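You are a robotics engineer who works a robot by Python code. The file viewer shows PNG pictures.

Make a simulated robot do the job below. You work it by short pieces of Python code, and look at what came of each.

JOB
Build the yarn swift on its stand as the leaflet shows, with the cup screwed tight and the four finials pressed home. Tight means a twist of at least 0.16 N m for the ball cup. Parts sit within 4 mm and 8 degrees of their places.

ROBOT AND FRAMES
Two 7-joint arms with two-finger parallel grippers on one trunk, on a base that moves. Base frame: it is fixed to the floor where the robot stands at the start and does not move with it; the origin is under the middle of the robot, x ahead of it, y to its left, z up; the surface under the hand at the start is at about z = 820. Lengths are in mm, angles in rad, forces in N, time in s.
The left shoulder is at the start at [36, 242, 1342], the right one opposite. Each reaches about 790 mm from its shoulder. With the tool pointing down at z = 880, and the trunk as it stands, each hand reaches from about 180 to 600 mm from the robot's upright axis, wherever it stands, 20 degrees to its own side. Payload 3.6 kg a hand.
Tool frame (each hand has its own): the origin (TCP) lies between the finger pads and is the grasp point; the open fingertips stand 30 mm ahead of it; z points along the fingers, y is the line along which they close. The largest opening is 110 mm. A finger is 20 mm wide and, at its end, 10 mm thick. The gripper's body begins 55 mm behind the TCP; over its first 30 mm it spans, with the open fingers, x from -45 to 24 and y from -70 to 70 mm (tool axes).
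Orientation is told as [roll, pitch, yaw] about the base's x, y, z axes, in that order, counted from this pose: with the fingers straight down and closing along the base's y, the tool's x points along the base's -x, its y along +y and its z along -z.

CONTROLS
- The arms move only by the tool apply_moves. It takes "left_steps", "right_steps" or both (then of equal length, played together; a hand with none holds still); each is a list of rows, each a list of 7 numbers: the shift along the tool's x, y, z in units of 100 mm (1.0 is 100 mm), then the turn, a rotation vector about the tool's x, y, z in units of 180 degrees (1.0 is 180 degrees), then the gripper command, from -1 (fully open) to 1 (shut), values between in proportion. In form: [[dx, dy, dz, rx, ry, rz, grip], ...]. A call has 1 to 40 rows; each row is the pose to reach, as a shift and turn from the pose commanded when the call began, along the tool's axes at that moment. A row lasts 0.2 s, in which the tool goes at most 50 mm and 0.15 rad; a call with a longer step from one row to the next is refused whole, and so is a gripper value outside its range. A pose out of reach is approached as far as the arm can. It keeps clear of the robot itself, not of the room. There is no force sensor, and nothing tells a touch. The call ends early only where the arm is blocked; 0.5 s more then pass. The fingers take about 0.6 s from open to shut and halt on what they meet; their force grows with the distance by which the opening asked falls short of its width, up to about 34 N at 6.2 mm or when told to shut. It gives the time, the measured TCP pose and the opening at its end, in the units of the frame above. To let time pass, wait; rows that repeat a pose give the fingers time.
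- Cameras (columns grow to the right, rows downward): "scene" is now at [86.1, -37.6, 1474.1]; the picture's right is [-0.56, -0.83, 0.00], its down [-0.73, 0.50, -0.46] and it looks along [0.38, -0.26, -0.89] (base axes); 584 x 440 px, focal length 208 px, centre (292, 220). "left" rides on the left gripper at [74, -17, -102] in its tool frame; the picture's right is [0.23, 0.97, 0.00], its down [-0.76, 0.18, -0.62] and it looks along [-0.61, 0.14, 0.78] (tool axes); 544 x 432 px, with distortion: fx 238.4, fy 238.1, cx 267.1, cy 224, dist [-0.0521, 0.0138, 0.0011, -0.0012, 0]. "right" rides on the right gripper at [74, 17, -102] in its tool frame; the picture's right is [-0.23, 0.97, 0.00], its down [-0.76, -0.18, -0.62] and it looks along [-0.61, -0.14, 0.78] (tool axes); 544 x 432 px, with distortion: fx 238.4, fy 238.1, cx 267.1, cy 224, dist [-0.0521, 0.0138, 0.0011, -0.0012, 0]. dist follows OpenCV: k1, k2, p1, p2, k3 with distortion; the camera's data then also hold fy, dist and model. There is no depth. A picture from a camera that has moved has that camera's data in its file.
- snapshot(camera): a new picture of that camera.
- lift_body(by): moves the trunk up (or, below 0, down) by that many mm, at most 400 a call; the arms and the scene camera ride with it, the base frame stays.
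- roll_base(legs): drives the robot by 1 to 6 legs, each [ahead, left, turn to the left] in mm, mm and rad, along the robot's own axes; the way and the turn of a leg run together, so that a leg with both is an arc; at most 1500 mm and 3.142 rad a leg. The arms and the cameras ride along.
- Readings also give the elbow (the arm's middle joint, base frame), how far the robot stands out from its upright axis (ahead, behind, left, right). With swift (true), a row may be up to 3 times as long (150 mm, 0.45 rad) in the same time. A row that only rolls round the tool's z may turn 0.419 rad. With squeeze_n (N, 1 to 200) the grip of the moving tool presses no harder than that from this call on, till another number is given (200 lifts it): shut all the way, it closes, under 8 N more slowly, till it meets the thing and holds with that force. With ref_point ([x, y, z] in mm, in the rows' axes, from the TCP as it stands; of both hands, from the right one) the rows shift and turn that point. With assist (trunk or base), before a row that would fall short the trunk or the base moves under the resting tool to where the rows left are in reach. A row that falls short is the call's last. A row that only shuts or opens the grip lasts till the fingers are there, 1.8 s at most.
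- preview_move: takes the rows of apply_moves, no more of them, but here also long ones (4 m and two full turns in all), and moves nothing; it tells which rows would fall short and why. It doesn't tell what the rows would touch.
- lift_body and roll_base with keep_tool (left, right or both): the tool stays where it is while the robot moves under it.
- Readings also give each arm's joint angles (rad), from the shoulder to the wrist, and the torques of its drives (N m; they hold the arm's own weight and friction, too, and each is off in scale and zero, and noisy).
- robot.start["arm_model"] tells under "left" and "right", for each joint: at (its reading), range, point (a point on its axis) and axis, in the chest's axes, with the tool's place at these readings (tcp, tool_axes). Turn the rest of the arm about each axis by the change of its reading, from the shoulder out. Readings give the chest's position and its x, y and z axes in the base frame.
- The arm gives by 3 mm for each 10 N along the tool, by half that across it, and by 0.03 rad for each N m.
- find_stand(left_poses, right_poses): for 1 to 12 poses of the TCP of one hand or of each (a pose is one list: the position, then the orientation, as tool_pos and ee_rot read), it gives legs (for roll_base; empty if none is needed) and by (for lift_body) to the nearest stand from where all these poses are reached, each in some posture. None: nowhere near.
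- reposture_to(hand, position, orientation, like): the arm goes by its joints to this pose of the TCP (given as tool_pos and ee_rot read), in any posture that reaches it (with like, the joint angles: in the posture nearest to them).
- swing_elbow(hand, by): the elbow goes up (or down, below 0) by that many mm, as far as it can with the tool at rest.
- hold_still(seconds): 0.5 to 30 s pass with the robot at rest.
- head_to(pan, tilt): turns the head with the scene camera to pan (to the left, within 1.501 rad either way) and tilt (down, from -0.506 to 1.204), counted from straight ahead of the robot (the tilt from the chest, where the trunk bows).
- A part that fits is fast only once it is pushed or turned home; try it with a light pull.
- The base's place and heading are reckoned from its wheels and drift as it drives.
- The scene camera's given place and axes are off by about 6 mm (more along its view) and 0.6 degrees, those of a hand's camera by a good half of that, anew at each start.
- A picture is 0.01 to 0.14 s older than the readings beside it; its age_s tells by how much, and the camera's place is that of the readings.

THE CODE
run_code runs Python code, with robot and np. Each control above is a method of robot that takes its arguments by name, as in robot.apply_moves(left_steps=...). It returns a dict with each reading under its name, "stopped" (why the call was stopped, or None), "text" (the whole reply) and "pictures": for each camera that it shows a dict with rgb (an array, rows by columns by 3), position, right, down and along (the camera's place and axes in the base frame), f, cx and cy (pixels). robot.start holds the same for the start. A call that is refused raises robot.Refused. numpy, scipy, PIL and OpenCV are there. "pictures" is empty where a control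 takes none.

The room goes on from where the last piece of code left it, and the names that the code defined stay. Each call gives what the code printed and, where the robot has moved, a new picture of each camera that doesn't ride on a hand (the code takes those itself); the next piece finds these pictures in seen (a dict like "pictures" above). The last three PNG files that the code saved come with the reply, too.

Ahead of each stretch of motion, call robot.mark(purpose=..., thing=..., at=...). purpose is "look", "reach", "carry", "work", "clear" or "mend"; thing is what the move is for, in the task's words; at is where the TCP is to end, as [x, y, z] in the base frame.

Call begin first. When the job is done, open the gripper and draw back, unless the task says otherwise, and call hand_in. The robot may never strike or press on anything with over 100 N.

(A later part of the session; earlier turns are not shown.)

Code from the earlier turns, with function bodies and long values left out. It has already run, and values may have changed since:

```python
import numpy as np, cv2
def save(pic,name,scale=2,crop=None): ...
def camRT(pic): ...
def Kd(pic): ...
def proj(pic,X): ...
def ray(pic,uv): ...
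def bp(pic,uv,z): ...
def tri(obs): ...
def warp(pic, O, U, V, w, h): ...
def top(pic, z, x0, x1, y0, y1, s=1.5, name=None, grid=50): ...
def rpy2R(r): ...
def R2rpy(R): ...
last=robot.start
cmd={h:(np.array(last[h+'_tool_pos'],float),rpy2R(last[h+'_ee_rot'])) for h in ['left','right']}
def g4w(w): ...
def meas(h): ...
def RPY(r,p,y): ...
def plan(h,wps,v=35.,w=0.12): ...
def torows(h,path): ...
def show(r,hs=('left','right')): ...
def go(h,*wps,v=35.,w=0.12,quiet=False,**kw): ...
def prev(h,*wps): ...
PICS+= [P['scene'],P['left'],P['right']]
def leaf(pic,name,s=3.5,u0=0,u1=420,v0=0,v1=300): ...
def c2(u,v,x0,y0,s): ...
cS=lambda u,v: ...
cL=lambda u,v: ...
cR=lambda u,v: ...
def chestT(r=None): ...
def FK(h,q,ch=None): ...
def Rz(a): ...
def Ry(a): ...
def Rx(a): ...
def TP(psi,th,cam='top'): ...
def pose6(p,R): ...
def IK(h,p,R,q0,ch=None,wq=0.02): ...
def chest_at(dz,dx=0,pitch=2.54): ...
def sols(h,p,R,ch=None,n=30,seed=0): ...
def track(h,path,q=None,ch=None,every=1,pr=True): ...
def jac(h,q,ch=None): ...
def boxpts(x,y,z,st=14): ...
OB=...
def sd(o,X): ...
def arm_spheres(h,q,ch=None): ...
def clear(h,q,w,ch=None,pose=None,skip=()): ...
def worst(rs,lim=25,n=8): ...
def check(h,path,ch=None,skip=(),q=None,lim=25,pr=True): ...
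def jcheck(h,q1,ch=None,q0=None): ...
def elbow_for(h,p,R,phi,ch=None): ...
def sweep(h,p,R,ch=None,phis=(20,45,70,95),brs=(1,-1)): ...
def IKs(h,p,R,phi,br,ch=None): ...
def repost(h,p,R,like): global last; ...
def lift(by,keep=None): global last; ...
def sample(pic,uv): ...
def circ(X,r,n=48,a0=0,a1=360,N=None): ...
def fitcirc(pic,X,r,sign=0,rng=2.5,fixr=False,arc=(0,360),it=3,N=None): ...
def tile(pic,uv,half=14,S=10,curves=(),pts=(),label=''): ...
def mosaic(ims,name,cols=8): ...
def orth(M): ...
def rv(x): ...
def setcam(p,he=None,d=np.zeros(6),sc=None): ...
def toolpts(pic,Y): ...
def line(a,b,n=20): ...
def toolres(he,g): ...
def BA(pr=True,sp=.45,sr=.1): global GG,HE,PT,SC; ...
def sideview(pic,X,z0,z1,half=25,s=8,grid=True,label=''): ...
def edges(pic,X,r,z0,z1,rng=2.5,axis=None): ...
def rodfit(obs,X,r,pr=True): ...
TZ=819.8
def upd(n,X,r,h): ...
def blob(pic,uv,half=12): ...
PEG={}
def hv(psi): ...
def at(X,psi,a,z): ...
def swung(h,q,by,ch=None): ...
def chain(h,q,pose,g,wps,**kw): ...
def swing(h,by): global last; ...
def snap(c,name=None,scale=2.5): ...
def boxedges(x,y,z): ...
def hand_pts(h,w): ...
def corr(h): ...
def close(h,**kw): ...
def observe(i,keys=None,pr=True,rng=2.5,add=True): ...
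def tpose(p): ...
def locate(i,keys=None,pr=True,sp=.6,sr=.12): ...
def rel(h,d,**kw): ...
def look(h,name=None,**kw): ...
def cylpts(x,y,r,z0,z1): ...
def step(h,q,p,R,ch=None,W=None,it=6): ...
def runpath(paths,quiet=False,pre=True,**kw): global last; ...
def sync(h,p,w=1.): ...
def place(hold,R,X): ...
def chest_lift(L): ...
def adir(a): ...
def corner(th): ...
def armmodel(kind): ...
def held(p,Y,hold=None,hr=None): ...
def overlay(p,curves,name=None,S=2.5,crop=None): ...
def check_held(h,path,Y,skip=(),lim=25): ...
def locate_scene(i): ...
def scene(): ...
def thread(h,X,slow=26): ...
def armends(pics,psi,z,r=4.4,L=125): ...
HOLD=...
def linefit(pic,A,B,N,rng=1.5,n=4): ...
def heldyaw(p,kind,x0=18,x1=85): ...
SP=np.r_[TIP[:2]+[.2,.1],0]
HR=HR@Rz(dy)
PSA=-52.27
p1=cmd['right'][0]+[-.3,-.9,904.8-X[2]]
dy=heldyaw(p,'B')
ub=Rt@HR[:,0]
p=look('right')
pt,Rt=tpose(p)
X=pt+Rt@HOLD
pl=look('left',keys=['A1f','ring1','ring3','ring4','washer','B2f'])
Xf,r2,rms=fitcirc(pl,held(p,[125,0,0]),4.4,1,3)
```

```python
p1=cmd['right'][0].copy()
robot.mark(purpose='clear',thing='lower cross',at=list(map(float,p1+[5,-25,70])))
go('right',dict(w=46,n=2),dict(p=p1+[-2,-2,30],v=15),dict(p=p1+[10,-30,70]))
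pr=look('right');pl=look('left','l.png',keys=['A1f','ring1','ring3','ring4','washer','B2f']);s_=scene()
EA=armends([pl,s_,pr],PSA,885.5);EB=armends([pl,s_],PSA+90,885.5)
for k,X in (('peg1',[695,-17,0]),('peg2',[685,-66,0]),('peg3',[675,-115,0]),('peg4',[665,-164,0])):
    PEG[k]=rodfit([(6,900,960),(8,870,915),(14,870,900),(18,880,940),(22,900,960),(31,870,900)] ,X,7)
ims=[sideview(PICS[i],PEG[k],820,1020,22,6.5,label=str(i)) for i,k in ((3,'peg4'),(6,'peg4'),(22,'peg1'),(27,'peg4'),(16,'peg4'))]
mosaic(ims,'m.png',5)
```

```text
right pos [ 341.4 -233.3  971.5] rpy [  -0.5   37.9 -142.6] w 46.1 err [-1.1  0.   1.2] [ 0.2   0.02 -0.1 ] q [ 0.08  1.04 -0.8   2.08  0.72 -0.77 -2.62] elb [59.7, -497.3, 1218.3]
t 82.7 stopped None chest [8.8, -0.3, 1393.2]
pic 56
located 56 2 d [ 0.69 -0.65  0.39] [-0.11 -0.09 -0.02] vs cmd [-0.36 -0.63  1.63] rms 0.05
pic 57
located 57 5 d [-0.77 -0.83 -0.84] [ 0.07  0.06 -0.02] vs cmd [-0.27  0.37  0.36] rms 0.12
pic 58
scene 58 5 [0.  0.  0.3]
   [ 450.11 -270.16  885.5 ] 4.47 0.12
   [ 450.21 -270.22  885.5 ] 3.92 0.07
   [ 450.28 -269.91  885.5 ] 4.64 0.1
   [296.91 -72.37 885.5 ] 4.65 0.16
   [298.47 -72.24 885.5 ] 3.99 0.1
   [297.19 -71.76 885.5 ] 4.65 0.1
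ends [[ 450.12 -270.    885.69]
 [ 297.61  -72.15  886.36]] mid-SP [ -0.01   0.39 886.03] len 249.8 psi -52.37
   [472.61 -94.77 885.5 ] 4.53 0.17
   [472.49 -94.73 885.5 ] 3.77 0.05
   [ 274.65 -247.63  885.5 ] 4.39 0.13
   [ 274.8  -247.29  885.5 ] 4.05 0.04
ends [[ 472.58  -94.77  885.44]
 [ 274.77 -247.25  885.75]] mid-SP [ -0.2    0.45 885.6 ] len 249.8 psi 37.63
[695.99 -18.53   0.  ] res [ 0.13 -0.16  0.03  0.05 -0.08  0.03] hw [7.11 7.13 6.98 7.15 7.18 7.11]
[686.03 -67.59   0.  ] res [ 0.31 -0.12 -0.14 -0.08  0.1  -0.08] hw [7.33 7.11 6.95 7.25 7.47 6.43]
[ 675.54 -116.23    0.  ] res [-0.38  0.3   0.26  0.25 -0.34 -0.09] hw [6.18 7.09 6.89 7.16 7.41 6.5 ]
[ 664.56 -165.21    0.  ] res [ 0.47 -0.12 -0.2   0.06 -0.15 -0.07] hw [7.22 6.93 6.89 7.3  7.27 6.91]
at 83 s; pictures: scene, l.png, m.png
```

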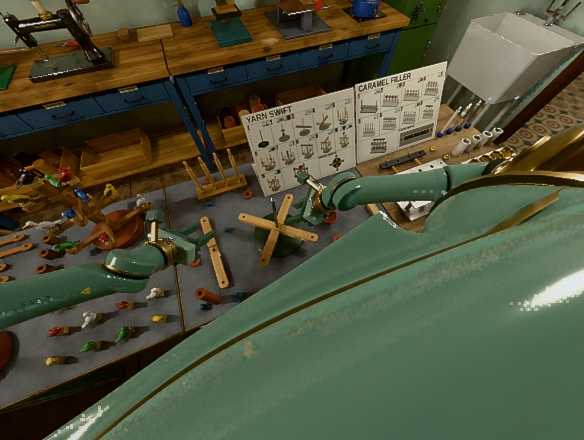

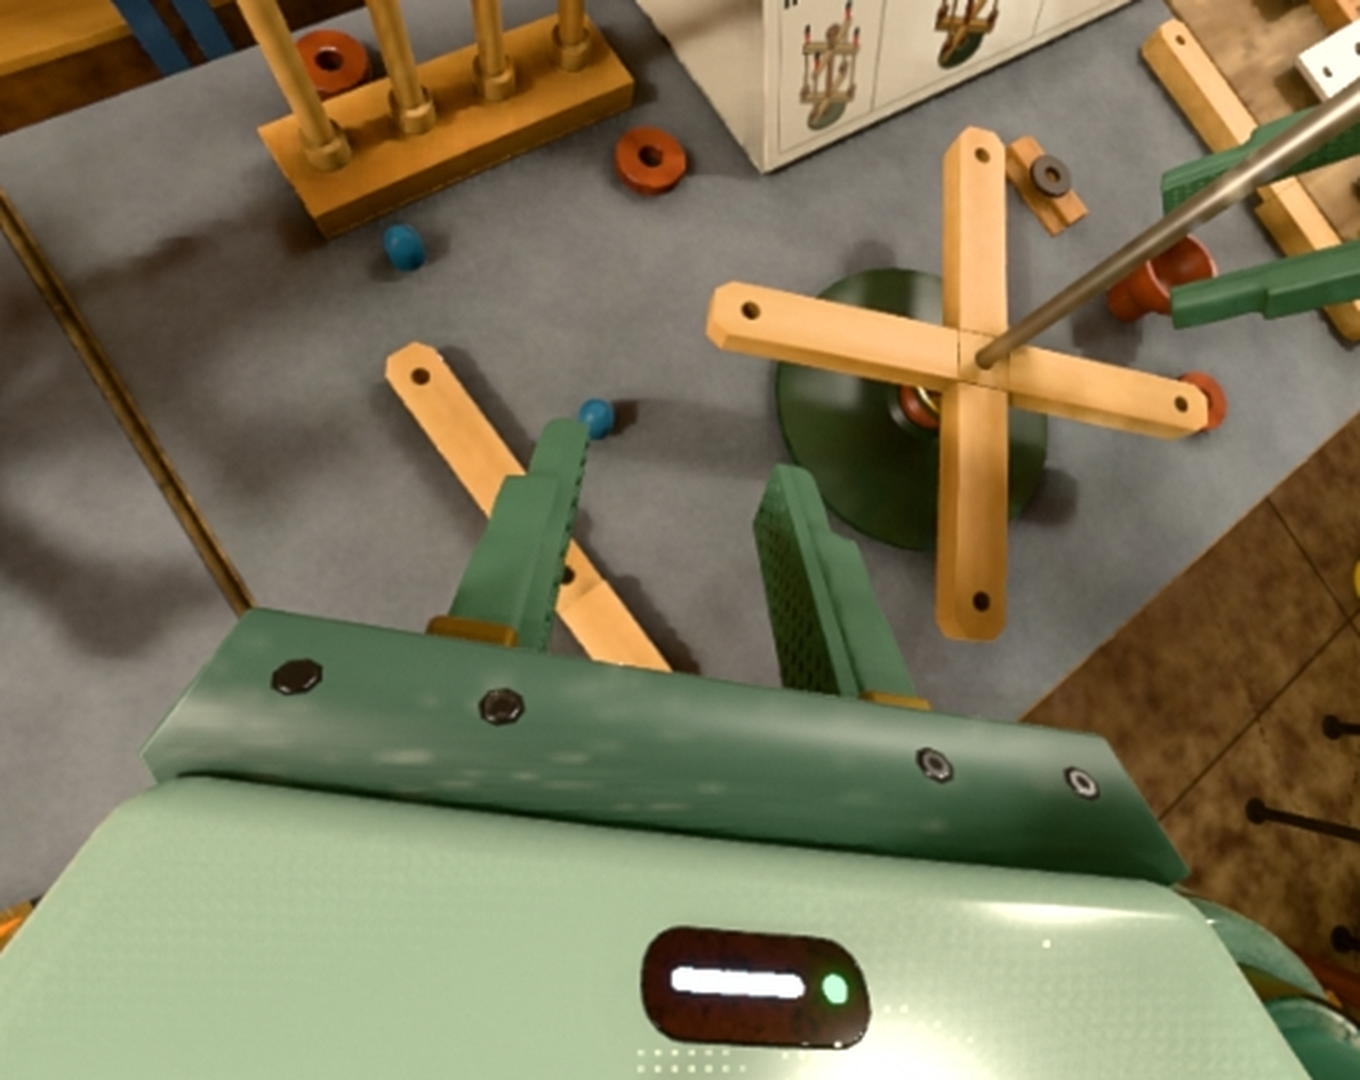

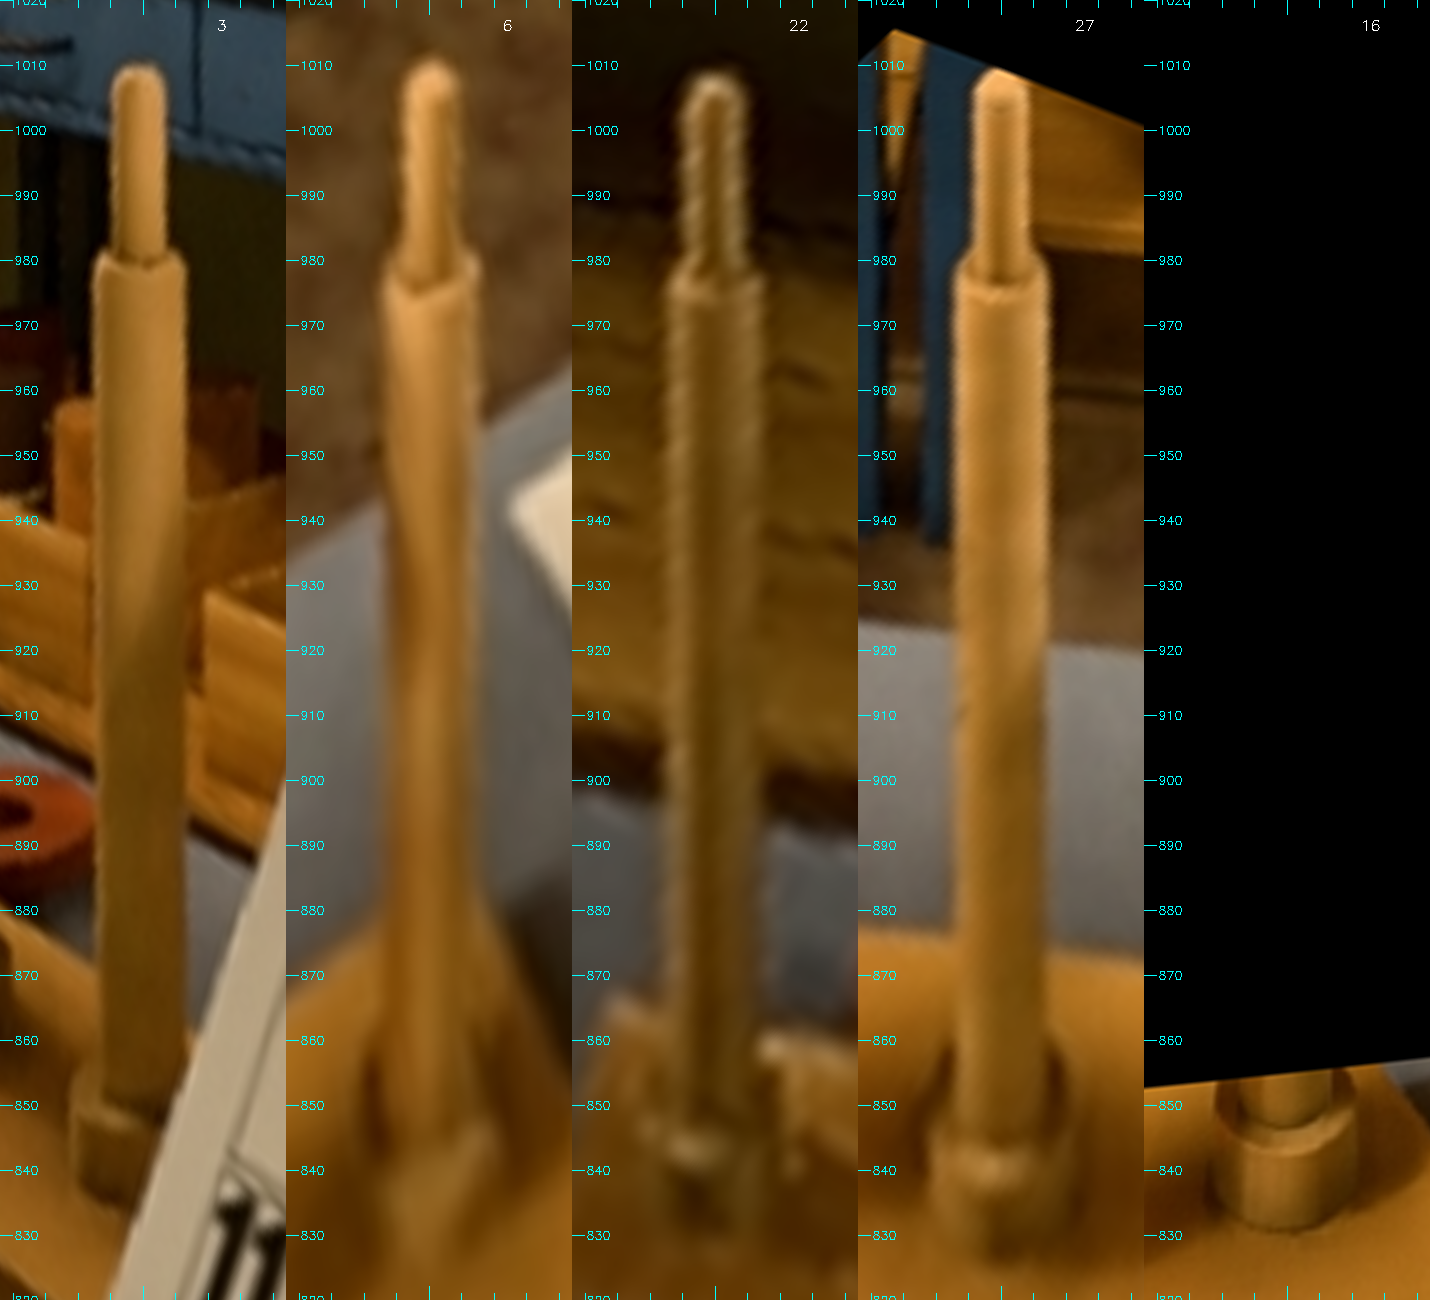

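```python
OB['LB']=('cap',(SP+hv(PSA+90)*125)[:2],(SP-hv(PSA+90)*125)[:2],17,869,886)
for k in PEG: upd(k,PEG[k],8,1009)
OB['rack']=('cap',PEG['peg1'][:2],PEG['peg4'][:2],30,TZ,840)
H={'FR':np.array([450.2,-270.0,885.6]),'NL':np.array([297.2,-72.1,885.6]),'FL':np.array([472.6,-94.8,885.6]),'NR':np.array([274.7,-247.4,885.6])}
def pegob(k): OB['P'+k]=('cyl',H[k][0],H[k][1],8,885,1055)
DZ=885.6-839.8
OB0=dict(OB)
for L,th,zg in ((-30,55,930),(-30,48,950),(0,55,945)):
    print('== L',L,th,zg);OB.clear();OB.update(OB0);ch=chest_lift(L)
    q=IK('right',*cmd['right'],last['right_joint angles'],ch)[0];po=cmd['right']
    for k,hp,hk,hh in (('peg4',-5,'NR',30),('peg3',0,'FR',30)):
        pg=at(PEG[k],hp,13,zg);R=TP(hp,th)
        q,po,g=chain('right',q,po,g4w(36),[dict(p=[430,-280,1000]),dict(p=at(PEG[k],hp,70,zg+30),R=R),dict(p=pg)],ch=ch,lim=30,skip=(k,));del OB[k]
        ph=at(H[hk],hh,13,zg+DZ)
        q,po,g=chain('right',q,po,g4w(14),[dict(p=pg+[0,0,25]),dict(p=[520,-190,zg+DZ+40]),dict(p=[420,-280,zg+DZ+40],R=TP(hh,th)),dict(p=ph+[0,0,35]),dict(p=ph),dict(p=ph-hv(hh)*45+[0,-10,10],w=36)],ch=ch,lim=30);pegob(hk)
OB.clear();OB.update(OB0)
```

```text
== L -30 55 930
  rows 12 ikerr 0.0 margin [1.39 0.62 1.77 0.26 1.58 1.64 0.22] min|j6| 0.91 qend [ 0.72  0.22 -0.79  1.13  0.1  -0.95 -1.91] elbow [ 246. -290. 1080.]
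  clear: [(('fore', 'spindle'), -36, 9), (('wrist', 'spindle'), -9, 8), (('fing', 'peg3'), 12, 11), (('body', 'leaflet'), 16, 11), (('body', 'spindle'), 21, 7), (('fing', 'leaflet'), 26, 8)]
  rows 20 ikerr 80.9 margin [0.   0.64 1.8  0.   2.25 1.35 0.63] min|j6| 0.25 qend [-1.15  1.06  0.33  2.49 -0.45 -0.25 -1.92] elbow [ -86. -518. 1235.]
  clear: [(('fore', 'spindle'), -16, 2), (('wrist', 'spindle'), -11, 5), (('body', 'spindle'), -4, 6), (('fing', 'peg3'), 21, 0), (('body', 'leaflet'), 29, 0)]
  rows 15 ikerr 8.9 margin [0.   0.52 1.76 0.07 2.29 1.71 0.64] min|j6| 0.34 qend [ 0.77  0.12 -0.81  1.    0.08 -0.87 -1.99] elbow [ 259. -258. 1087.]
  clear: [(('fore', 'PNR'), -46, 12), (('fore', 'spindle'), -45, 12), (('upper', 'PNR'), -26, 14), (('wrist', 'spindle'), -23, 10), (('fing', 'PNR'), -5, 0), (('body', 'PNR'), -2, 2), (('body', 'spindle'), 6, 8), (('fing', 'peg2'), 13, 14)]
  rows 15 ikerr 0.0 margin [1.05 0.54 1.78 0.33 2.14 1.44 0.47] min|j6| 0.33 qend [-0.1   1.31 -0.48  2.12  0.48 -0.33 -2.39] elbow [  51. -540. 1216.]
  clear: [(('fore', 'PNR'), -33, 2), (('fore', 'spindle'), -29, 0), (('upper', 'PNR'), -23, 0), (('wrist', 'spindle'), -8, 5), (('body', 'spindle'), 0, 6), (('fing', 'peg2'), 22, 0), (('body', 'PNR'), 26, 8), (('wrist', 'PNR'), 27, 8)]
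== L -30 48 950
  rows 12 ikerr 0.0 margin [1.39 0.66 1.72 0.26 1.58 1.45 0.22] min|j6| 0.91 qend [ 0.8   0.26 -0.85  1.17  0.38 -1.13 -1.95] elbow [ 263. -300. 1099.]
  clear: [(('fore', 'spindle'), -7, 9), (('fing', 'peg3'), 11, 11), (('wrist', 'spindle'), 19, 7), (('body', 'leaflet'), 23, 11), (('body', 'spindle'), 25, 5)]
  rows 20 ikerr 71.0 margin [0.75 0.67 1.7  0.   1.92 1.13 0.52] min|j6| 0.67 qend [-0.4   1.81 -0.86  2.51 -0.7  -0.83 -1.  ] elbow [  80. -550. 1349.]
  clear: [(('fore', 'spindle'), 13, 1), (('body', 'spindle'), 14, 7), (('wrist', 'spindle'), 19, 6), (('fing', 'peg3'), 20, 0)]
  rows 15 ikerr 14.2 margin [0.69 0.52 1.79 0.   1.96 1.51 0.44] min|j6| 0.55 qend [ 0.82  0.12 -0.78  1.05  0.32 -1.06 -2.09] elbow [ 271. -259. 1099.]
  clear: [(('fore', 'PNR'), -31, 12), (('fore', 'spindle'), -23, 13), (('upper', 'PNR'), -21, 13), (('fing', 'PNR'), -4, 0), (('body', 'PNR'), -1, 2), (('wrist', 'spindle'), 8, 9), (('body', 'spindle'), 10, 9), (('fing', 'peg2'), 13, 14)]
  rows 15 ikerr 0.0 margin [1.1  0.54 1.81 0.28 1.8  1.2  0.33] min|j6| 0.56 qend [-0.05  1.34 -0.43  2.19  0.86 -0.56 -2.56] elbow [  58. -543. 1227.]
  clear: [(('fore', 'PNR'), -15, 2), (('upper', 'PNR'), -13, 0), (('fore', 'spindle'), -6, 0), (('body', 'spindle'), 14, 6), (('fing', 'peg2'), 21, 0), (('wrist', 'spindle'), 22, 5)]
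== L 0 55 945
  rows 12 ikerr 0.0 margin [1.38 0.59 1.7  0.35 1.64 1.71 0.18] min|j6| 0.84 qend [ 0.72  0.19 -0.8   1.03  0.05 -0.88 -1.91] elbow [ 245. -281. 1112.]
  clear: [(('fore', 'spindle'), -26, 9), (('wrist', 'spindle'), -2, 8), (('fing', 'peg3'), 12, 11), (('body', 'spindle'), 21, 7), (('body', 'leaflet'), 24, 11)]
  rows 20 ikerr 39.0 margin [0.   0.62 1.79 0.01 2.29 1.41 0.63] min|j6| 0.28 qend [-1.15  1.1   0.19  2.42 -0.55 -0.28 -1.81] elbow [ -81. -522. 1265.]
  clear: [(('fore', 'spindle'), -5, 1), (('wrist', 'spindle'), 1, 5), (('body', 'spindle'), 3, 6), (('fing', 'peg3'), 21, 0)]
  rows 15 ikerr 0.0 margin [0.09 0.51 1.67 0.13 2.43 1.77 0.71] min|j6| 0.35 qend [ 0.79  0.11 -0.87  0.89  0.05 -0.79 -1.94] elbow [ 261. -252. 1125.]
  clear: [(('fore', 'spindle'), -28, 13), (('fore', 'PNR'), -16, 12), (('wrist', 'spindle'), -16, 10), (('fing', 'PNR'), -5, 0), (('body', 'PNR'), -2, 2), (('upper', 'PNR'), 3, 13), (('body', 'spindle'), 6, 8), (('fing', 'peg2'), 13, 14)]
  rows 15 ikerr 0.0 margin [1.16 0.54 1.71 0.38 2.24 1.5  0.55] min|j6| 0.3 qend [ 0.    1.3  -0.63  2.07  0.39 -0.3  -2.33] elbow [  55. -537. 1240.]
  clear: [(('fore', 'spindle'), -11, 1), (('fore', 'PNR'), -5, 2), (('body', 'spindle'), 0, 6), (('wrist', 'spindle'), 3, 5), (('upper', 'PNR'), 11, 0), (('fing', 'peg2'), 22, 0)]
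at 83 s; pictures: none, as the robot has not moved
```

```python
def station(b): return SP+hv(b)*125+[0,0,885.6]
def arc(b0,b1,h0,h1,th,a,z,n=10):
    return [dict(p=at(station(b0+(b1-b0)*s),h0+(h1-h0)*s,a,z),R=TP(h0+(h1-h0)*s,th)) for s in np.linspace(0,1,n+1)[1:]]
for L,th,zg,hN in ((-150,55,925,-80),(-150,55,925,-95),(-150,45,925,-85)):
    print('== L',L,th,zg,hN);OB.clear();OB.update(OB0);ch=chest_lift(L)
    q=IK('left',*cmd['left'],last['left_joint angles'],ch)[0];po=cmd['left'];print(np.round(q,2))
    k,hp='peg1',-25;pg=at(PEG[k],hp,13,zg)
    q,po,g=chain('left',q,po,g4w(36),[dict(p=at(PEG[k],hp,70,zg+30),R=TP(hp,th)),dict(p=pg)],ch=ch,lim=30,skip=(k,));del OB[k]
    ph=at(H['NL'],hN,13,zg+DZ)
    q,po,g=chain('left',q,po,g4w(14),[dict(p=pg+[0,0,25]),dict(p=[520,10,zg+DZ+40]),dict(p=ph+[0,20,40],R=TP(hN,th)),dict(p=ph),dict(p=ph-hv(hN)*45+[0,0,10],w=36)],ch=ch,lim=30);pegob('NL')
    k,hp='peg4',-35;pg=at(PEG[k],hp,13,zg);del OB['peg2'],OB['peg3']
    q,po,g=chain('left',q,po,g4w(36),[dict(p=[420,10,990]),dict(p=at(PEG[k],hp,70,zg+30),R=TP(hp,th)),dict(p=pg)],ch=ch,lim=30,skip=(k,));del OB[k]
    ph=at(H['FL'],-50,13,zg+DZ)
    q,po,g=chain('left',q,po,g4w(14),[dict(p=pg+[0,0,25]),dict(p=ph+[30,0,40],R=TP(-50,th)),dict(p=ph)],ch=ch,lim=30)
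    q,po,g=chain('left',q,po,g4w(14),arc(37.6,127.6,-50,hN,th,13,zg+DZ),ch=ch,lim=30,skip=('PNL',))
OB.clear();OB.update(OB0)
```

```text
== L -150 55 925 -80
[ 2.19  0.61 -2.3   2.36  0.63 -0.62 -1.5 ]
  rows 9 ikerr 0.0 margin [0.87 0.53 0.33 0.25 2.14 2.05 1.5 ] min|j6| 0.59 qend [ 1.68  0.13 -2.08  1.18  0.72 -0.59 -1.5 ] elbow [ 384.  256. 1164.]
  clear: [(('fing', 'peg2'), 13, 8)]
  rows 19 ikerr 8.1 margin [1.04 0.54 0.42 0.   2.05 1.62 1.33] min|j6| 0.61 qend [ 1.81  0.58 -2.14  2.51  0.36 -0.69 -1.68] elbow [ 347.  391. 1201.]
  clear: [(('fing', 'peg2'), 22, 0)]
  rows 13 ikerr 0.0 margin [0.92 0.18 0.27 0.07 1.92 2.11 1.04] min|j6| 0.06 qend [ 1.59 -0.22 -2.02  0.83  0.94 -0.5  -1.85] elbow [ 366.  149. 1139.]
  clear: [(('fing', 'PNL'), 21, 0)]
  rows 9 ikerr 0.0 margin [1.19 0.21 0.59 0.52 1.87 1.9  1.13] min|j6| 0.56 qend [ 1.65  0.31 -1.88  1.99  0.65 -0.96 -1.52] elbow [ 376.  312. 1162.]
  clear: []
  rows 10 ikerr 0.0 margin [1.28 0.78 0.56 0.1  2.24 1.95 1.24] min|j6| 0.76 qend [ 1.68  0.45 -2.01  2.41  0.49 -0.76 -1.76] elbow [ 364.  353. 1167.]
  clear: []
== L -150 55 925 -95
[ 2.19  0.61 -2.3   2.36  0.63 -0.62 -1.5 ]
  rows 9 ikerr 0.0 margin [0.87 0.53 0.33 0.25 2.14 2.05 1.5 ] min|j6| 0.59 qend [ 1.68  0.13 -2.08  1.18  0.72 -0.59 -1.5 ] elbow [ 384.  256. 1164.]
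  clear: [(('fing', 'peg2'), 13, 8)]
  rows 22 ikerr 0.0 margin [0.92 0.54 0.32 0.14 2.05 1.62 0.95] min|j6| 0.17 qend [ 1.97  0.55 -2.25  2.36  0.41 -0.17 -2.06] elbow [ 345.  385. 1242.]
  clear: [(('fing', 'peg2'), 22, 0)]
  rows 15 ikerr 0.0 margin [0.85 0.17 0.16 0.24 1.91 2.14 0.88] min|j6| 0.03 qend [ 1.61 -0.23 -2.08  0.83  0.96 -0.48 -1.81] elbow [ 366.  146. 1145.]
  clear: [(('fing', 'PNL'), 28, 0)]
  rows 9 ikerr 0.0 margin [1.15 0.2  0.54 0.52 1.86 1.91 1.16] min|j6| 0.53 qend [ 1.68  0.3  -1.91  1.99  0.64 -0.95 -1.48] elbow [ 377.  309. 1171.]
  clear: []
  rows 10 ikerr 0.0 margin [1.1  0.77 0.42 0.22 2.26 2.01 0.98] min|j6| 0.28 qend [ 1.86  0.41 -2.15  2.29  0.47 -0.28 -2.02] elbow [ 367.  344. 1218.]
  clear: []
== L -150 45 925 -85
[ 2.19  0.61 -2.3   2.36  0.63 -0.62 -1.5 ]
  rows 9 ikerr 0.0 margin [0.84 0.47 0.32 0.26 1.61 2.12 1.07] min|j6| 0.61 qend [ 1.72  0.07 -2.1   1.08  1.25 -0.61 -1.94] elbow [ 385.  239. 1178.]
  clear: [(('fing', 'peg2'), 13, 8)]
  rows 20 ikerr 0.0 margin [0.9  0.49 0.43 0.04 1.56 1.75 1.02] min|j6| 0.57 qend [ 1.96  0.49 -2.13  2.47  0.78 -0.6  -1.98] elbow [ 353.  368. 1244.]
  clear: [(('fing', 'peg2'), 22, 0)]
  rows 14 ikerr 0.0 margin [0.65 0.11 0.02 0.13 1.4  2.13 0.59] min|j6| 0.02 qend [ 1.58 -0.29 -1.94  0.66  1.46 -0.65 -2.34] elbow [ 359.  127. 1140.]
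  clear: [(('fing', 'PNL'), 25, 0)]
  rows 9 ikerr 0.0 margin [1.1  0.14 0.65 0.58 1.4  1.9  0.7 ] min|j6| 0.7 qend [ 1.77  0.25 -1.9   1.94  0.98 -0.96 -1.65] elbow [ 381.  293. 1196.]
  clear: []
  rows 10 ikerr 0.0 margin [1.15 0.71 0.56 0.16 1.9  1.95 0.98] min|j6| 0.72 qend [ 1.81  0.37 -2.    2.36  0.89 -0.72 -2.02] elbow [ 372.  331. 1207.]
  clear: []
at 83 s; pictures: none, as the robot has not moved
```

```python
sync('left',PICS[57],.7);sync('right',PICS[56],.7)
wr=[dict(p=[355,-330,1030]),dict(p=[385,-460,1060],R=TP(15,45))]
wl=[dict(p=[555,35,985],R=TP(-25,55),w=36)]
check('right',plan('right',wr),lim=40);check('left',plan('left',wl),lim=40)
zg=925;hp=-25;pg=at(PEG['peg1'],hp,13,zg)
robot.mark(purpose='reach',thing='peg',at=list(map(float,pg)))
runpath({'right':plan('right',wr),'left':plan('left',wl)})
r=lift(-200,'both')
pl=look('left','l.png');pr=look('right','r.png');s_=scene()
```

```text
sync [-0.19  0.26  0.25] [ 0.07 -0.01  0.06]
sync [-0.25 -0.44  1.14] [ 0.06 -0.05 -0.09]
  rows 8 ikerr 0.0 margin [1.28 0.95 1.54 0.42 1.79 2.16 0.14] min|j6| 0.16 qend [ 0.31  1.61 -1.02  1.91  0.5  -0.16 -2.15] elbow [  46. -555. 1386.]
  clear: []
  rows 5 ikerr 0.0 margin [1.65 0.73 0.45 0.75 2.72 2.13 1.52] min|j6| 0.56 qend [ 1.14  0.32 -1.9   1.33  0.15 -0.73 -1.29] elbow [ 297.  315. 1250.]
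  clear: []
right pos [ 384.  -459.4 1059.3] rpy [  -0.4   44.9 -164.9] w 46.1 err [-1.   0.6 -0.7] [0.25 0.15 0.39] q [ 0.16  1.62 -0.88  1.91  0.46 -0.14 -2.11] elb [49.7, -554.2, 1387.4]
left pos [555.5  36.7 985.1] rpy [  0.2  54.8 155.1] w 35.8 err [0.5 1.7 0.1] [-0.02  0.26 -0.09] q [ 1.16  0.32 -1.92  1.34  0.15 -0.73 -1.26] elb [299.1, 312.7, 1256.7]
t 84.8 stopped None chest [8.9, -0.5, 1393.2]
left pos [554.5  35.3 984.8] rpy [  0.2  55.2 155.1] w 35.8 err [-0.5  0.3 -0.2] [-0.19 -0.17 -0.04] q [ 1.66  0.52 -1.84  1.96  0.72 -1.14 -1.36] elb [351.7, 373.9, 1174.2]
right pos [ 385.4 -459.8 1059.9] rpy [  -0.3   44.9 -164.9] w 46.1 err [ 0.4  0.2 -0.1] [0.17 0.13 0.31] q [ 0.34  2.35 -0.84  2.24  0.55  0.18 -1.91] elb [48.3, -479.0, 1392.4]
t 88.4 stopped None chest [51.0, -1.3, 1195.8]
[[0.9901, 0.0, -0.1401], [0.0, 1.0, 0.0002], [0.1401, -0.0002, 0.9901]] [595.0, 270.0, 440.0, 563.0] [-307.0, 457.0]
pic 59
located 59 3 d [ 0.96 -0.45  0.17] [-0.04 -0.11  0.03] vs cmd [ 0.46 -0.15 -0.03] rms 0.08
pic 60
located 60 5 d [ 0.25 -0.85  0.09] [-0.08 -0.05 -0.02] vs cmd [ 0.65 -0.65 -0.01] rms 0.06
pic 61
scene 61 12 [-0.2  0.1  0.3]
at 88 s; pictures: scene, l.png, r.png
```

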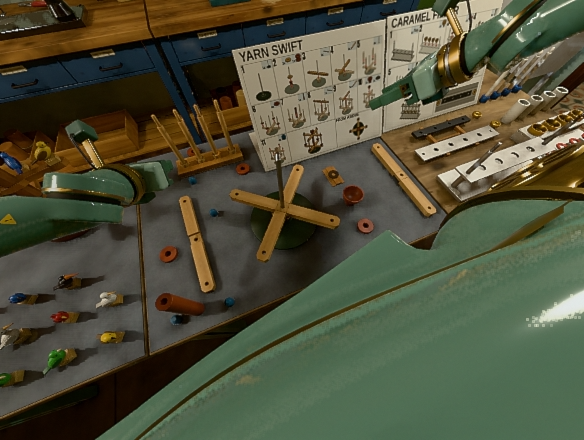

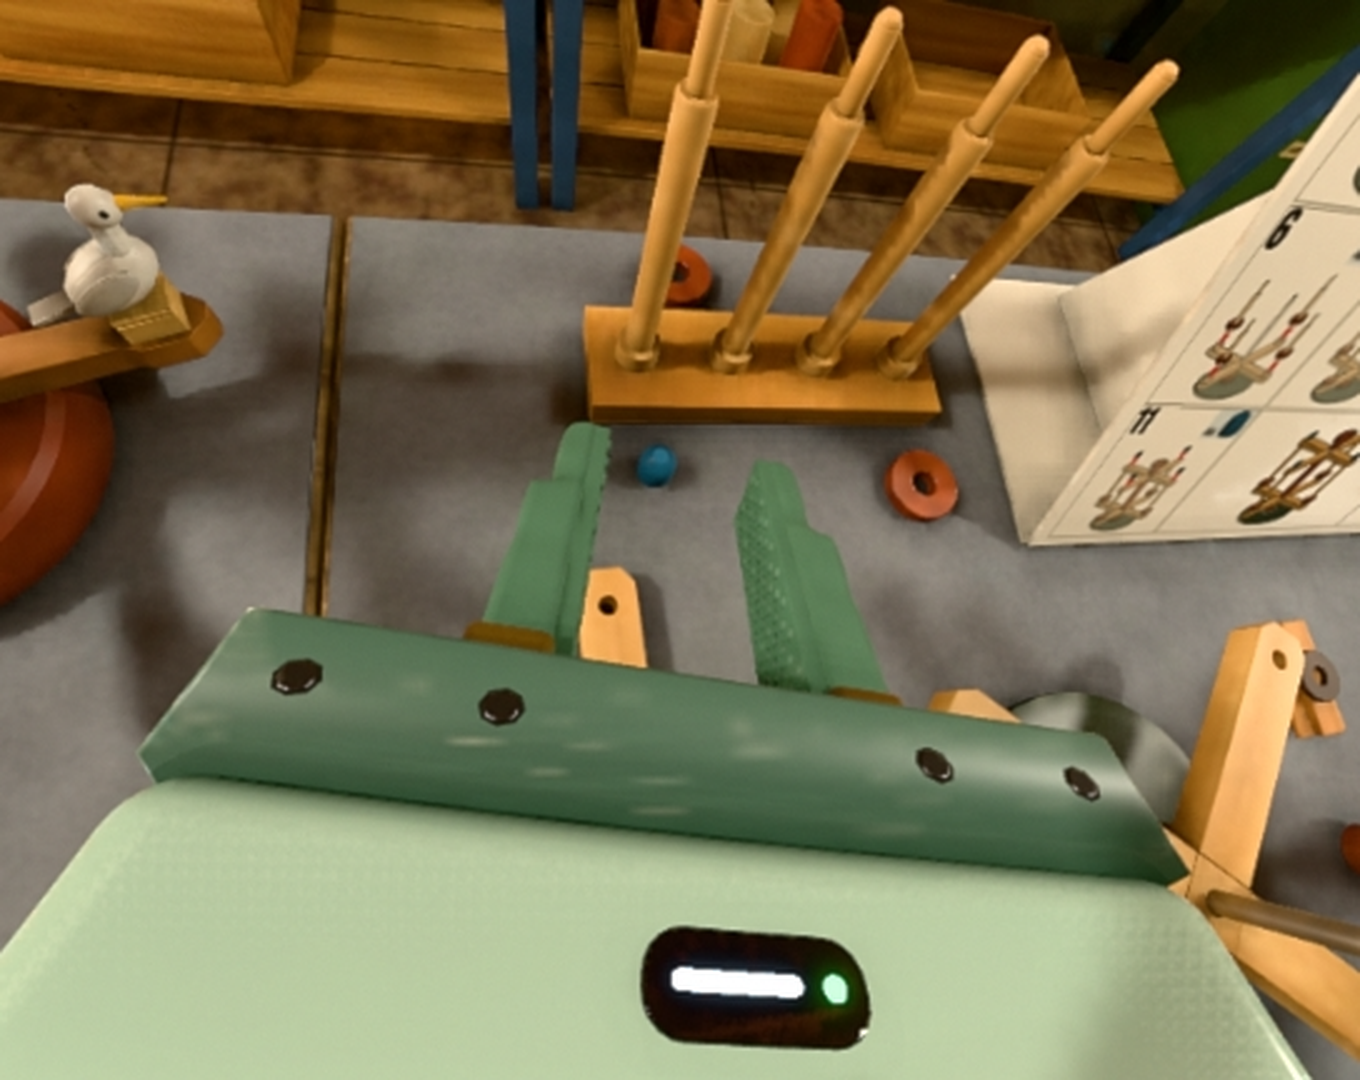

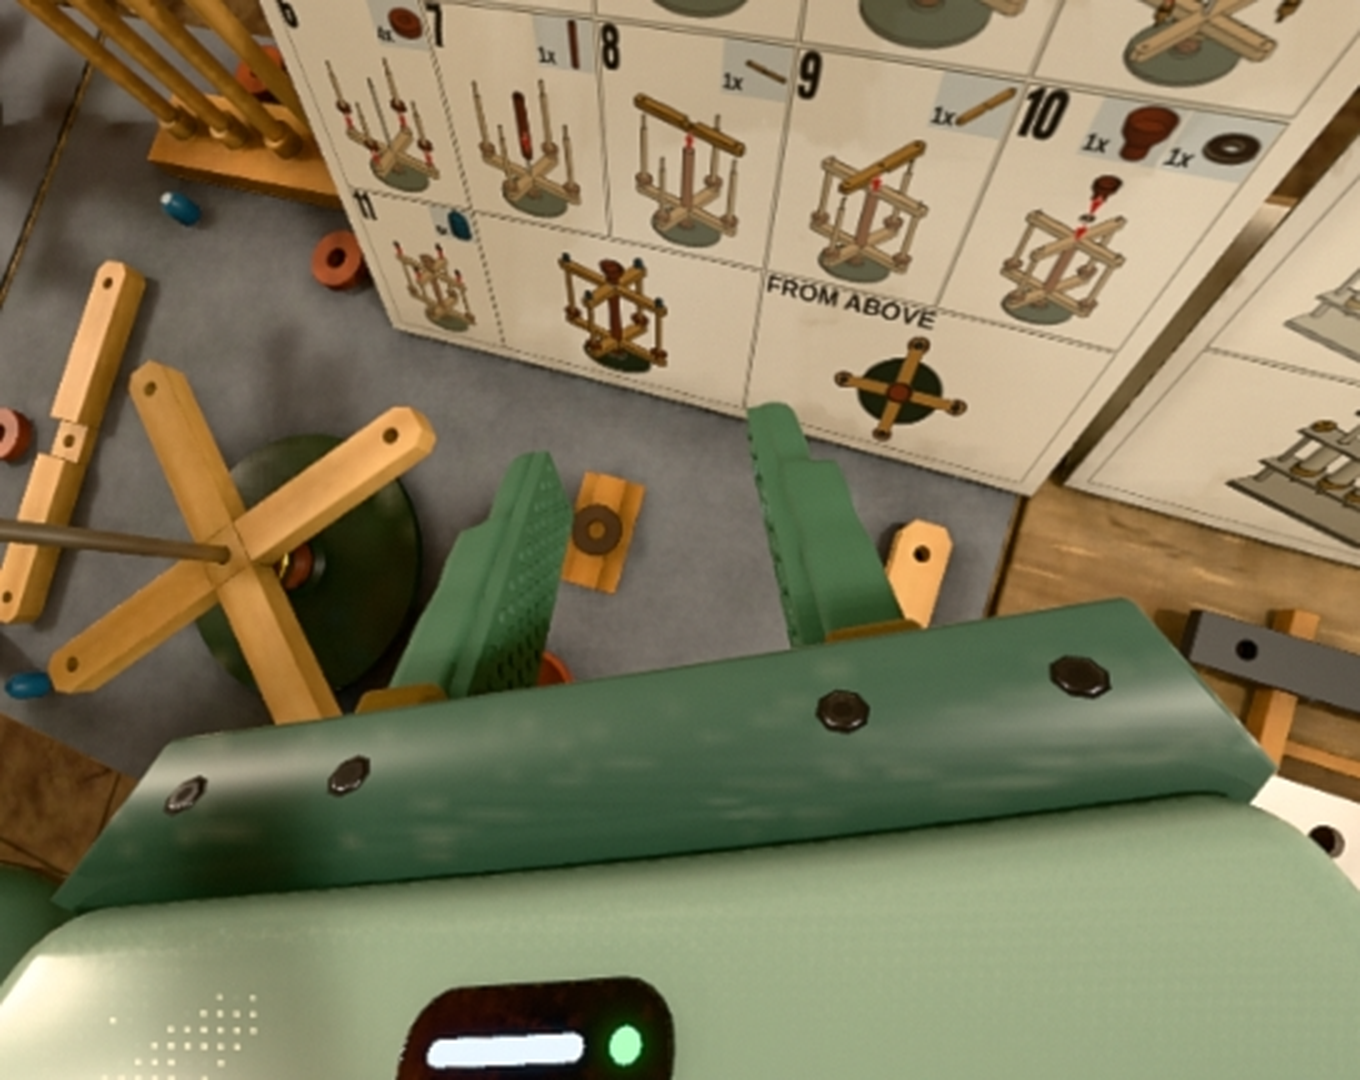

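```python
sync('left',PICS[59],.6)
for k in PEG: print(k,[np.round(edges(pl,PEG[k],7,z0,z0+30,2.5)[:2],2) for z0 in (880,935)])
Rg=TP(hp,55);hN=-88;ph=at(H['NL'],hN,13,zg+DZ)
wps=[dict(p=at(PEG['peg1'],hp,55,zg+18),R=Rg),dict(p=pg,v=18)]
check('left',plan('left',wps),lim=30)
prev('left',*wps,dict(p=pg+[0,0,25]),dict(p=[520,10,zg+DZ+45]),dict(p=ph+[0,22,40],R=TP(hN,55)),dict(p=ph),dict(p=ph-hv(hN)*45+[0,0,10]))
go('left',*wps)
p=look('left','l.png')
def pegmodel():
    """origin: centre of the collar's underside"""
    return np.concatenate([circ([0,0,12],11,48)[0],circ([0,0,0],11,48)[0],circ([0,0,140],6.3,36)[0],circ([0,0,168],2.5,16)[0]])
overlay(p,[pegmodel()+PEG['peg1']+[0,0,839.8]],'m.png',S=4.5,crop=(200,0,400,280))
```

```text
sync [ 0.28 -0.09 -0.02] [-0.14 -0.17 -0.01]
peg1 [array([0.25, 7.15]), array([0.42, 7.15])]
peg2 [array([-0.23,  6.15]), array([0.72, 7.11])]
peg3 [array([0.18, 6.35]), array([0.94, 7.19])]
peg4 [array([0.23, 6.69]), array([0.52, 7.15])]
  rows 6 ikerr 0.0 margin [1.33 0.57 0.66 0.71 2.13 1.82 1.33] min|j6| 0.65 qend [ 1.57  0.17 -1.91  1.17  0.73 -0.65 -1.67] elbow [ 378.  265. 1141.]
  clear: [(('fing', 'peg1'), 10, 5), (('fing', 'peg2'), 13, 5)]
every row is in reach
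left pos [683.4 -12.3 924.7] rpy [  0.2  55.2 155.1] w 35.8 err [-0.8  0.7 -0.3] [-0.19 -0.17 -0.04] q [ 1.57  0.17 -1.9   1.17  0.73 -0.65 -1.67] elb [377.7, 264.6, 1141.0]
t 90.0 stopped None chest [51.1, -1.2, 1195.8]
pic 62
located 62 0 d [0. 0. 0.] [0. 0. 0.] vs cmd [-0.81  0.74 -0.3 ] rms None
at 90 s; pictures: scene, l.png, m.png
```

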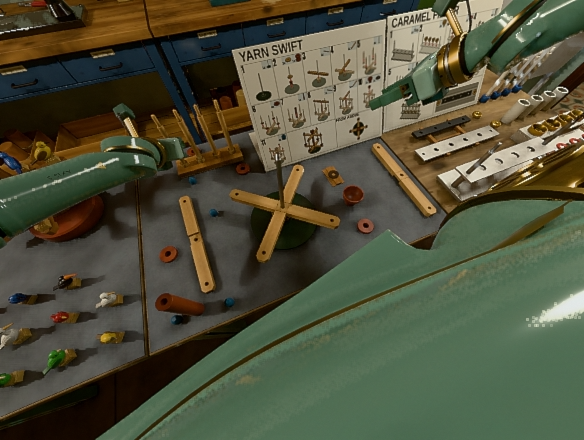

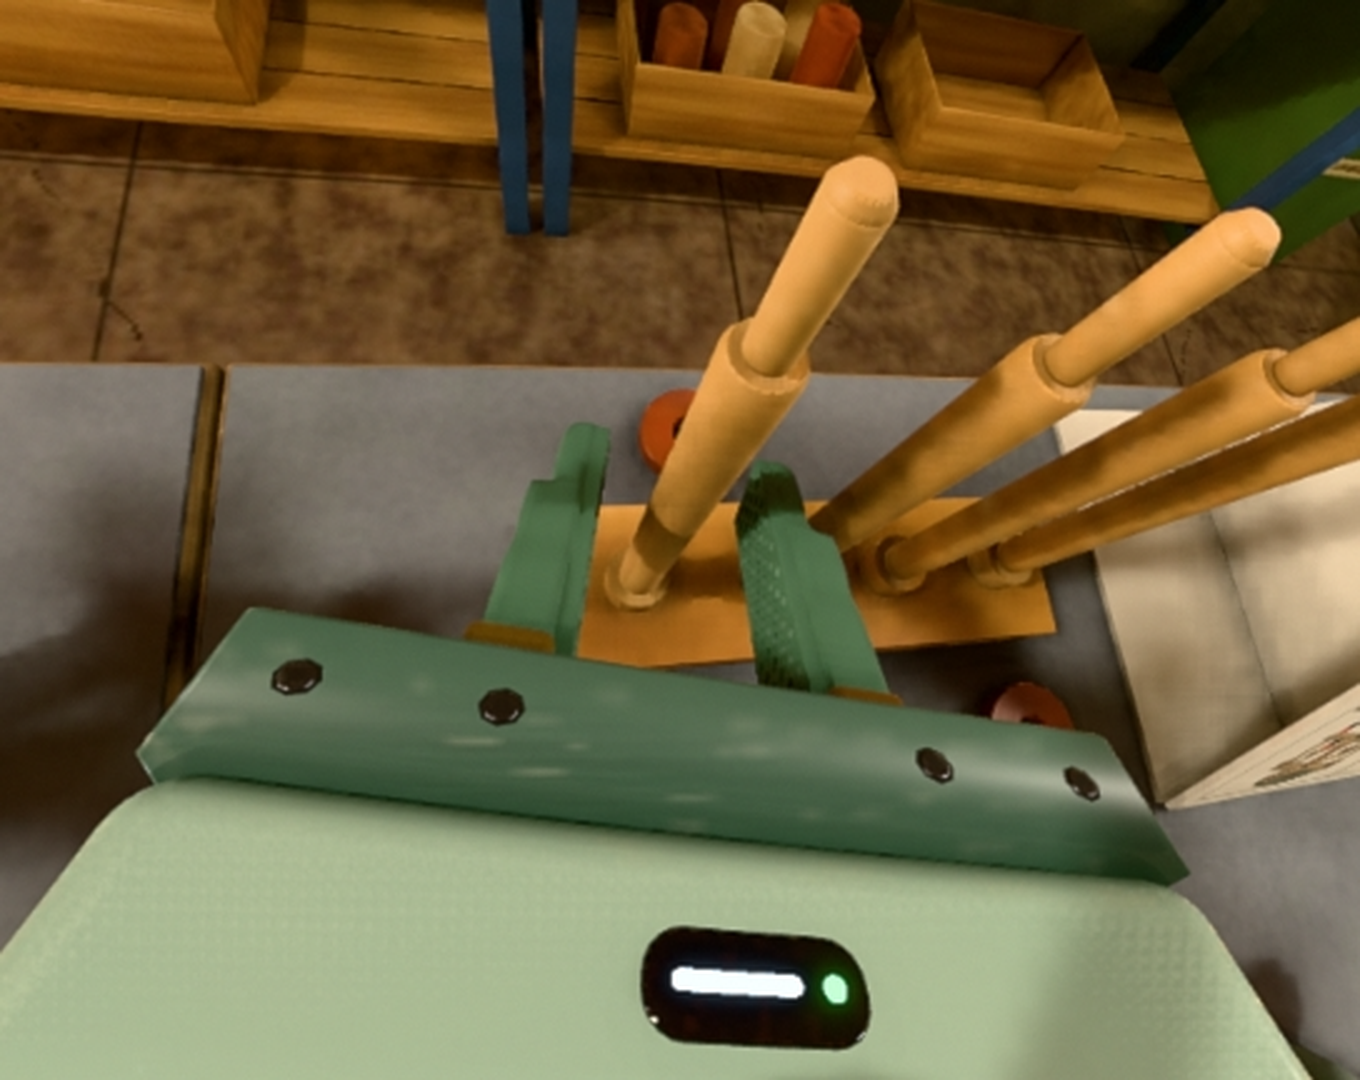

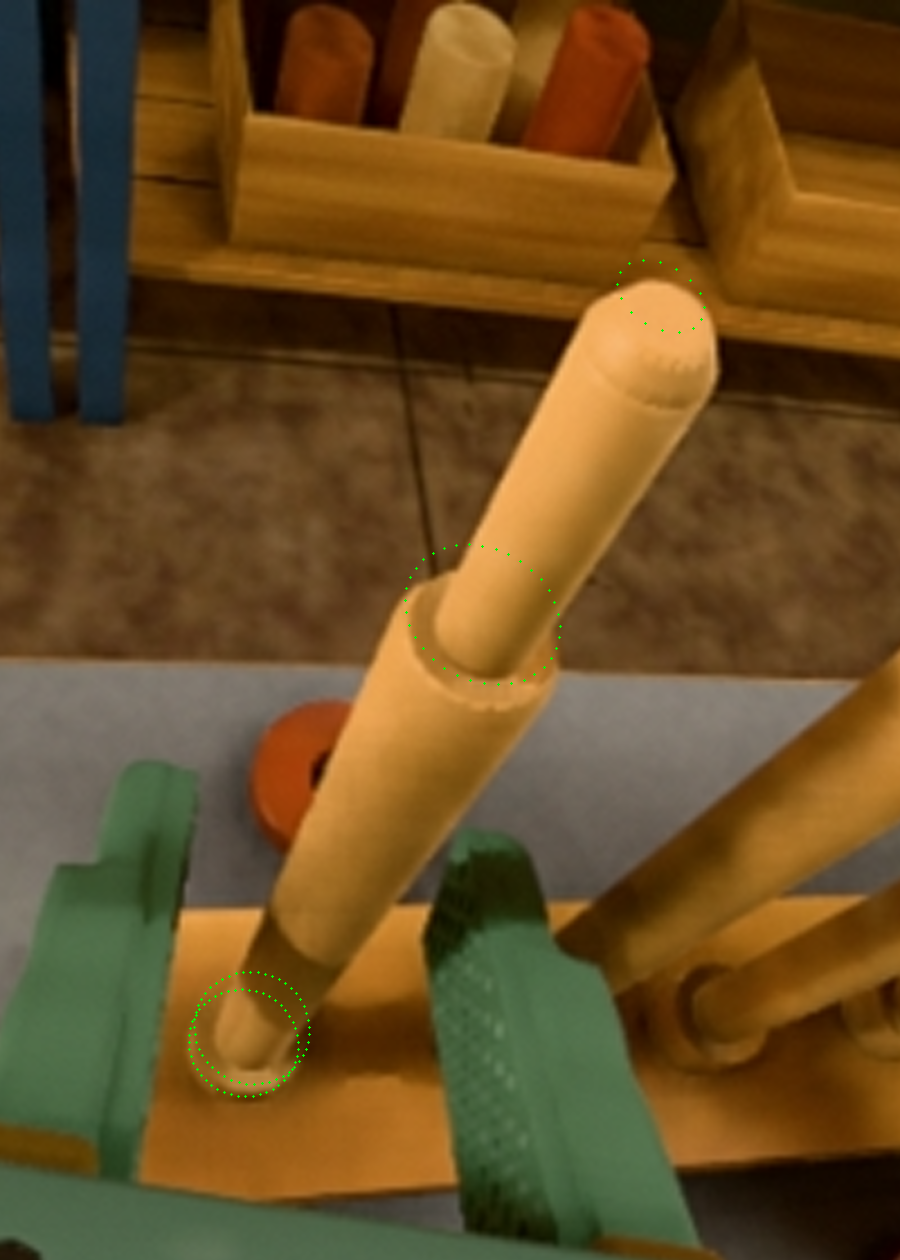

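```python
close('left');PG=look('left')
del OB['peg1']
robot.mark(purpose='carry',thing='peg',at=list(map(float,ph)))
wps=[dict(p=pg+[0,0,22],v=8),dict(p=pg+[-40,15,60]),dict(p=[480,10,zg+DZ+50],R=TP(-55,55)),dict(p=ph+[12,30,34],R=TP(hN,55)),dict(p=ph+[0,24,26],v=10)]
path=plan('left',wps);check('left',path,lim=30)
go('left',*wps)
p=look('left','l.png');pr=look('right');s_=scene()
pt,Rt=tpose(PG);HOLD=Rt.T@(PEG['peg1']+[0,0,839.8]-(PG['cmd'][0]+pt)/2);HR=Rt.T
pm=np.r_[pegmodel(),circ([0,0,-14],3,12)[0]]
X=held(p,[0,0,0])
mosaic([tile(p,proj(p,X),35,10,[held(p,pm),circ(H['NL'],4.5)[0]]),tile(s_,proj(s_,X),22,16,[held(p,pm),circ(H['NL'],4.5)[0]]),tile(pr,proj(pr,X),22,16,[held(p,pm),circ(H['NL'],4.5)[0]]),tile(p,proj(p,held(p,[0,0,155])),70,5,[held(p,pm)])],'m.png',2)
```

```text
left pos [685.1 -12.6 925.4] rpy [  0.2  54.7 155. ] w 12.7 err [0.9 0.4 0.4] [ 0.05  0.35 -0.16] q [ 1.58  0.16 -1.91  1.16  0.75 -0.64 -1.68] elb [377.6, 265.0, 1144.1]
t 90.5 stopped None chest [51.2, -1.3, 1195.8]
pic 63
located 63 0 d [0. 0. 0.] [0. 0. 0.] vs cmd [0.89 0.44 0.4 ] rms None
  rows 18 ikerr 0.0 margin [1.08 0.57 0.49 0.09 2.05 2.   0.88] min|j6| 0.4 qend [ 1.81  0.56 -2.04  2.42  0.65 -0.48 -2.08] elbow [ 348.  385. 1208.]
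  clear: [(('fing', 'peg2'), 28, 0)]
left pos [296.7 -35.3 997.2] rpy [-0.2 54.8 91.7] w 12.7 err [-0.  -0.2  0.4] [ 0.17 -0.09 -0.13] q [ 1.82  0.56 -2.04  2.43  0.66 -0.48 -2.08] elb [349.5, 383.1, 1210.1]
t 94.6 stopped None chest [51.6, -1.2, 1193.2]
pic 64
located 64 2 d [ 0.22  0.39 -0.11] [ 0.1  -0.05  0.07] vs cmd [0.17 0.2  0.29] rms 0.03
pic 65
located 65 5 d [ 0.35 -0.83 -0.04] [-0.1  -0.06 -0.12] vs cmd [ 0.75 -0.53 -0.34] rms 0.08
pic 66
scene 66 9 [-0.3 -0.8  0.2]
at 95 s; pictures: scene, l.png, m.png
```

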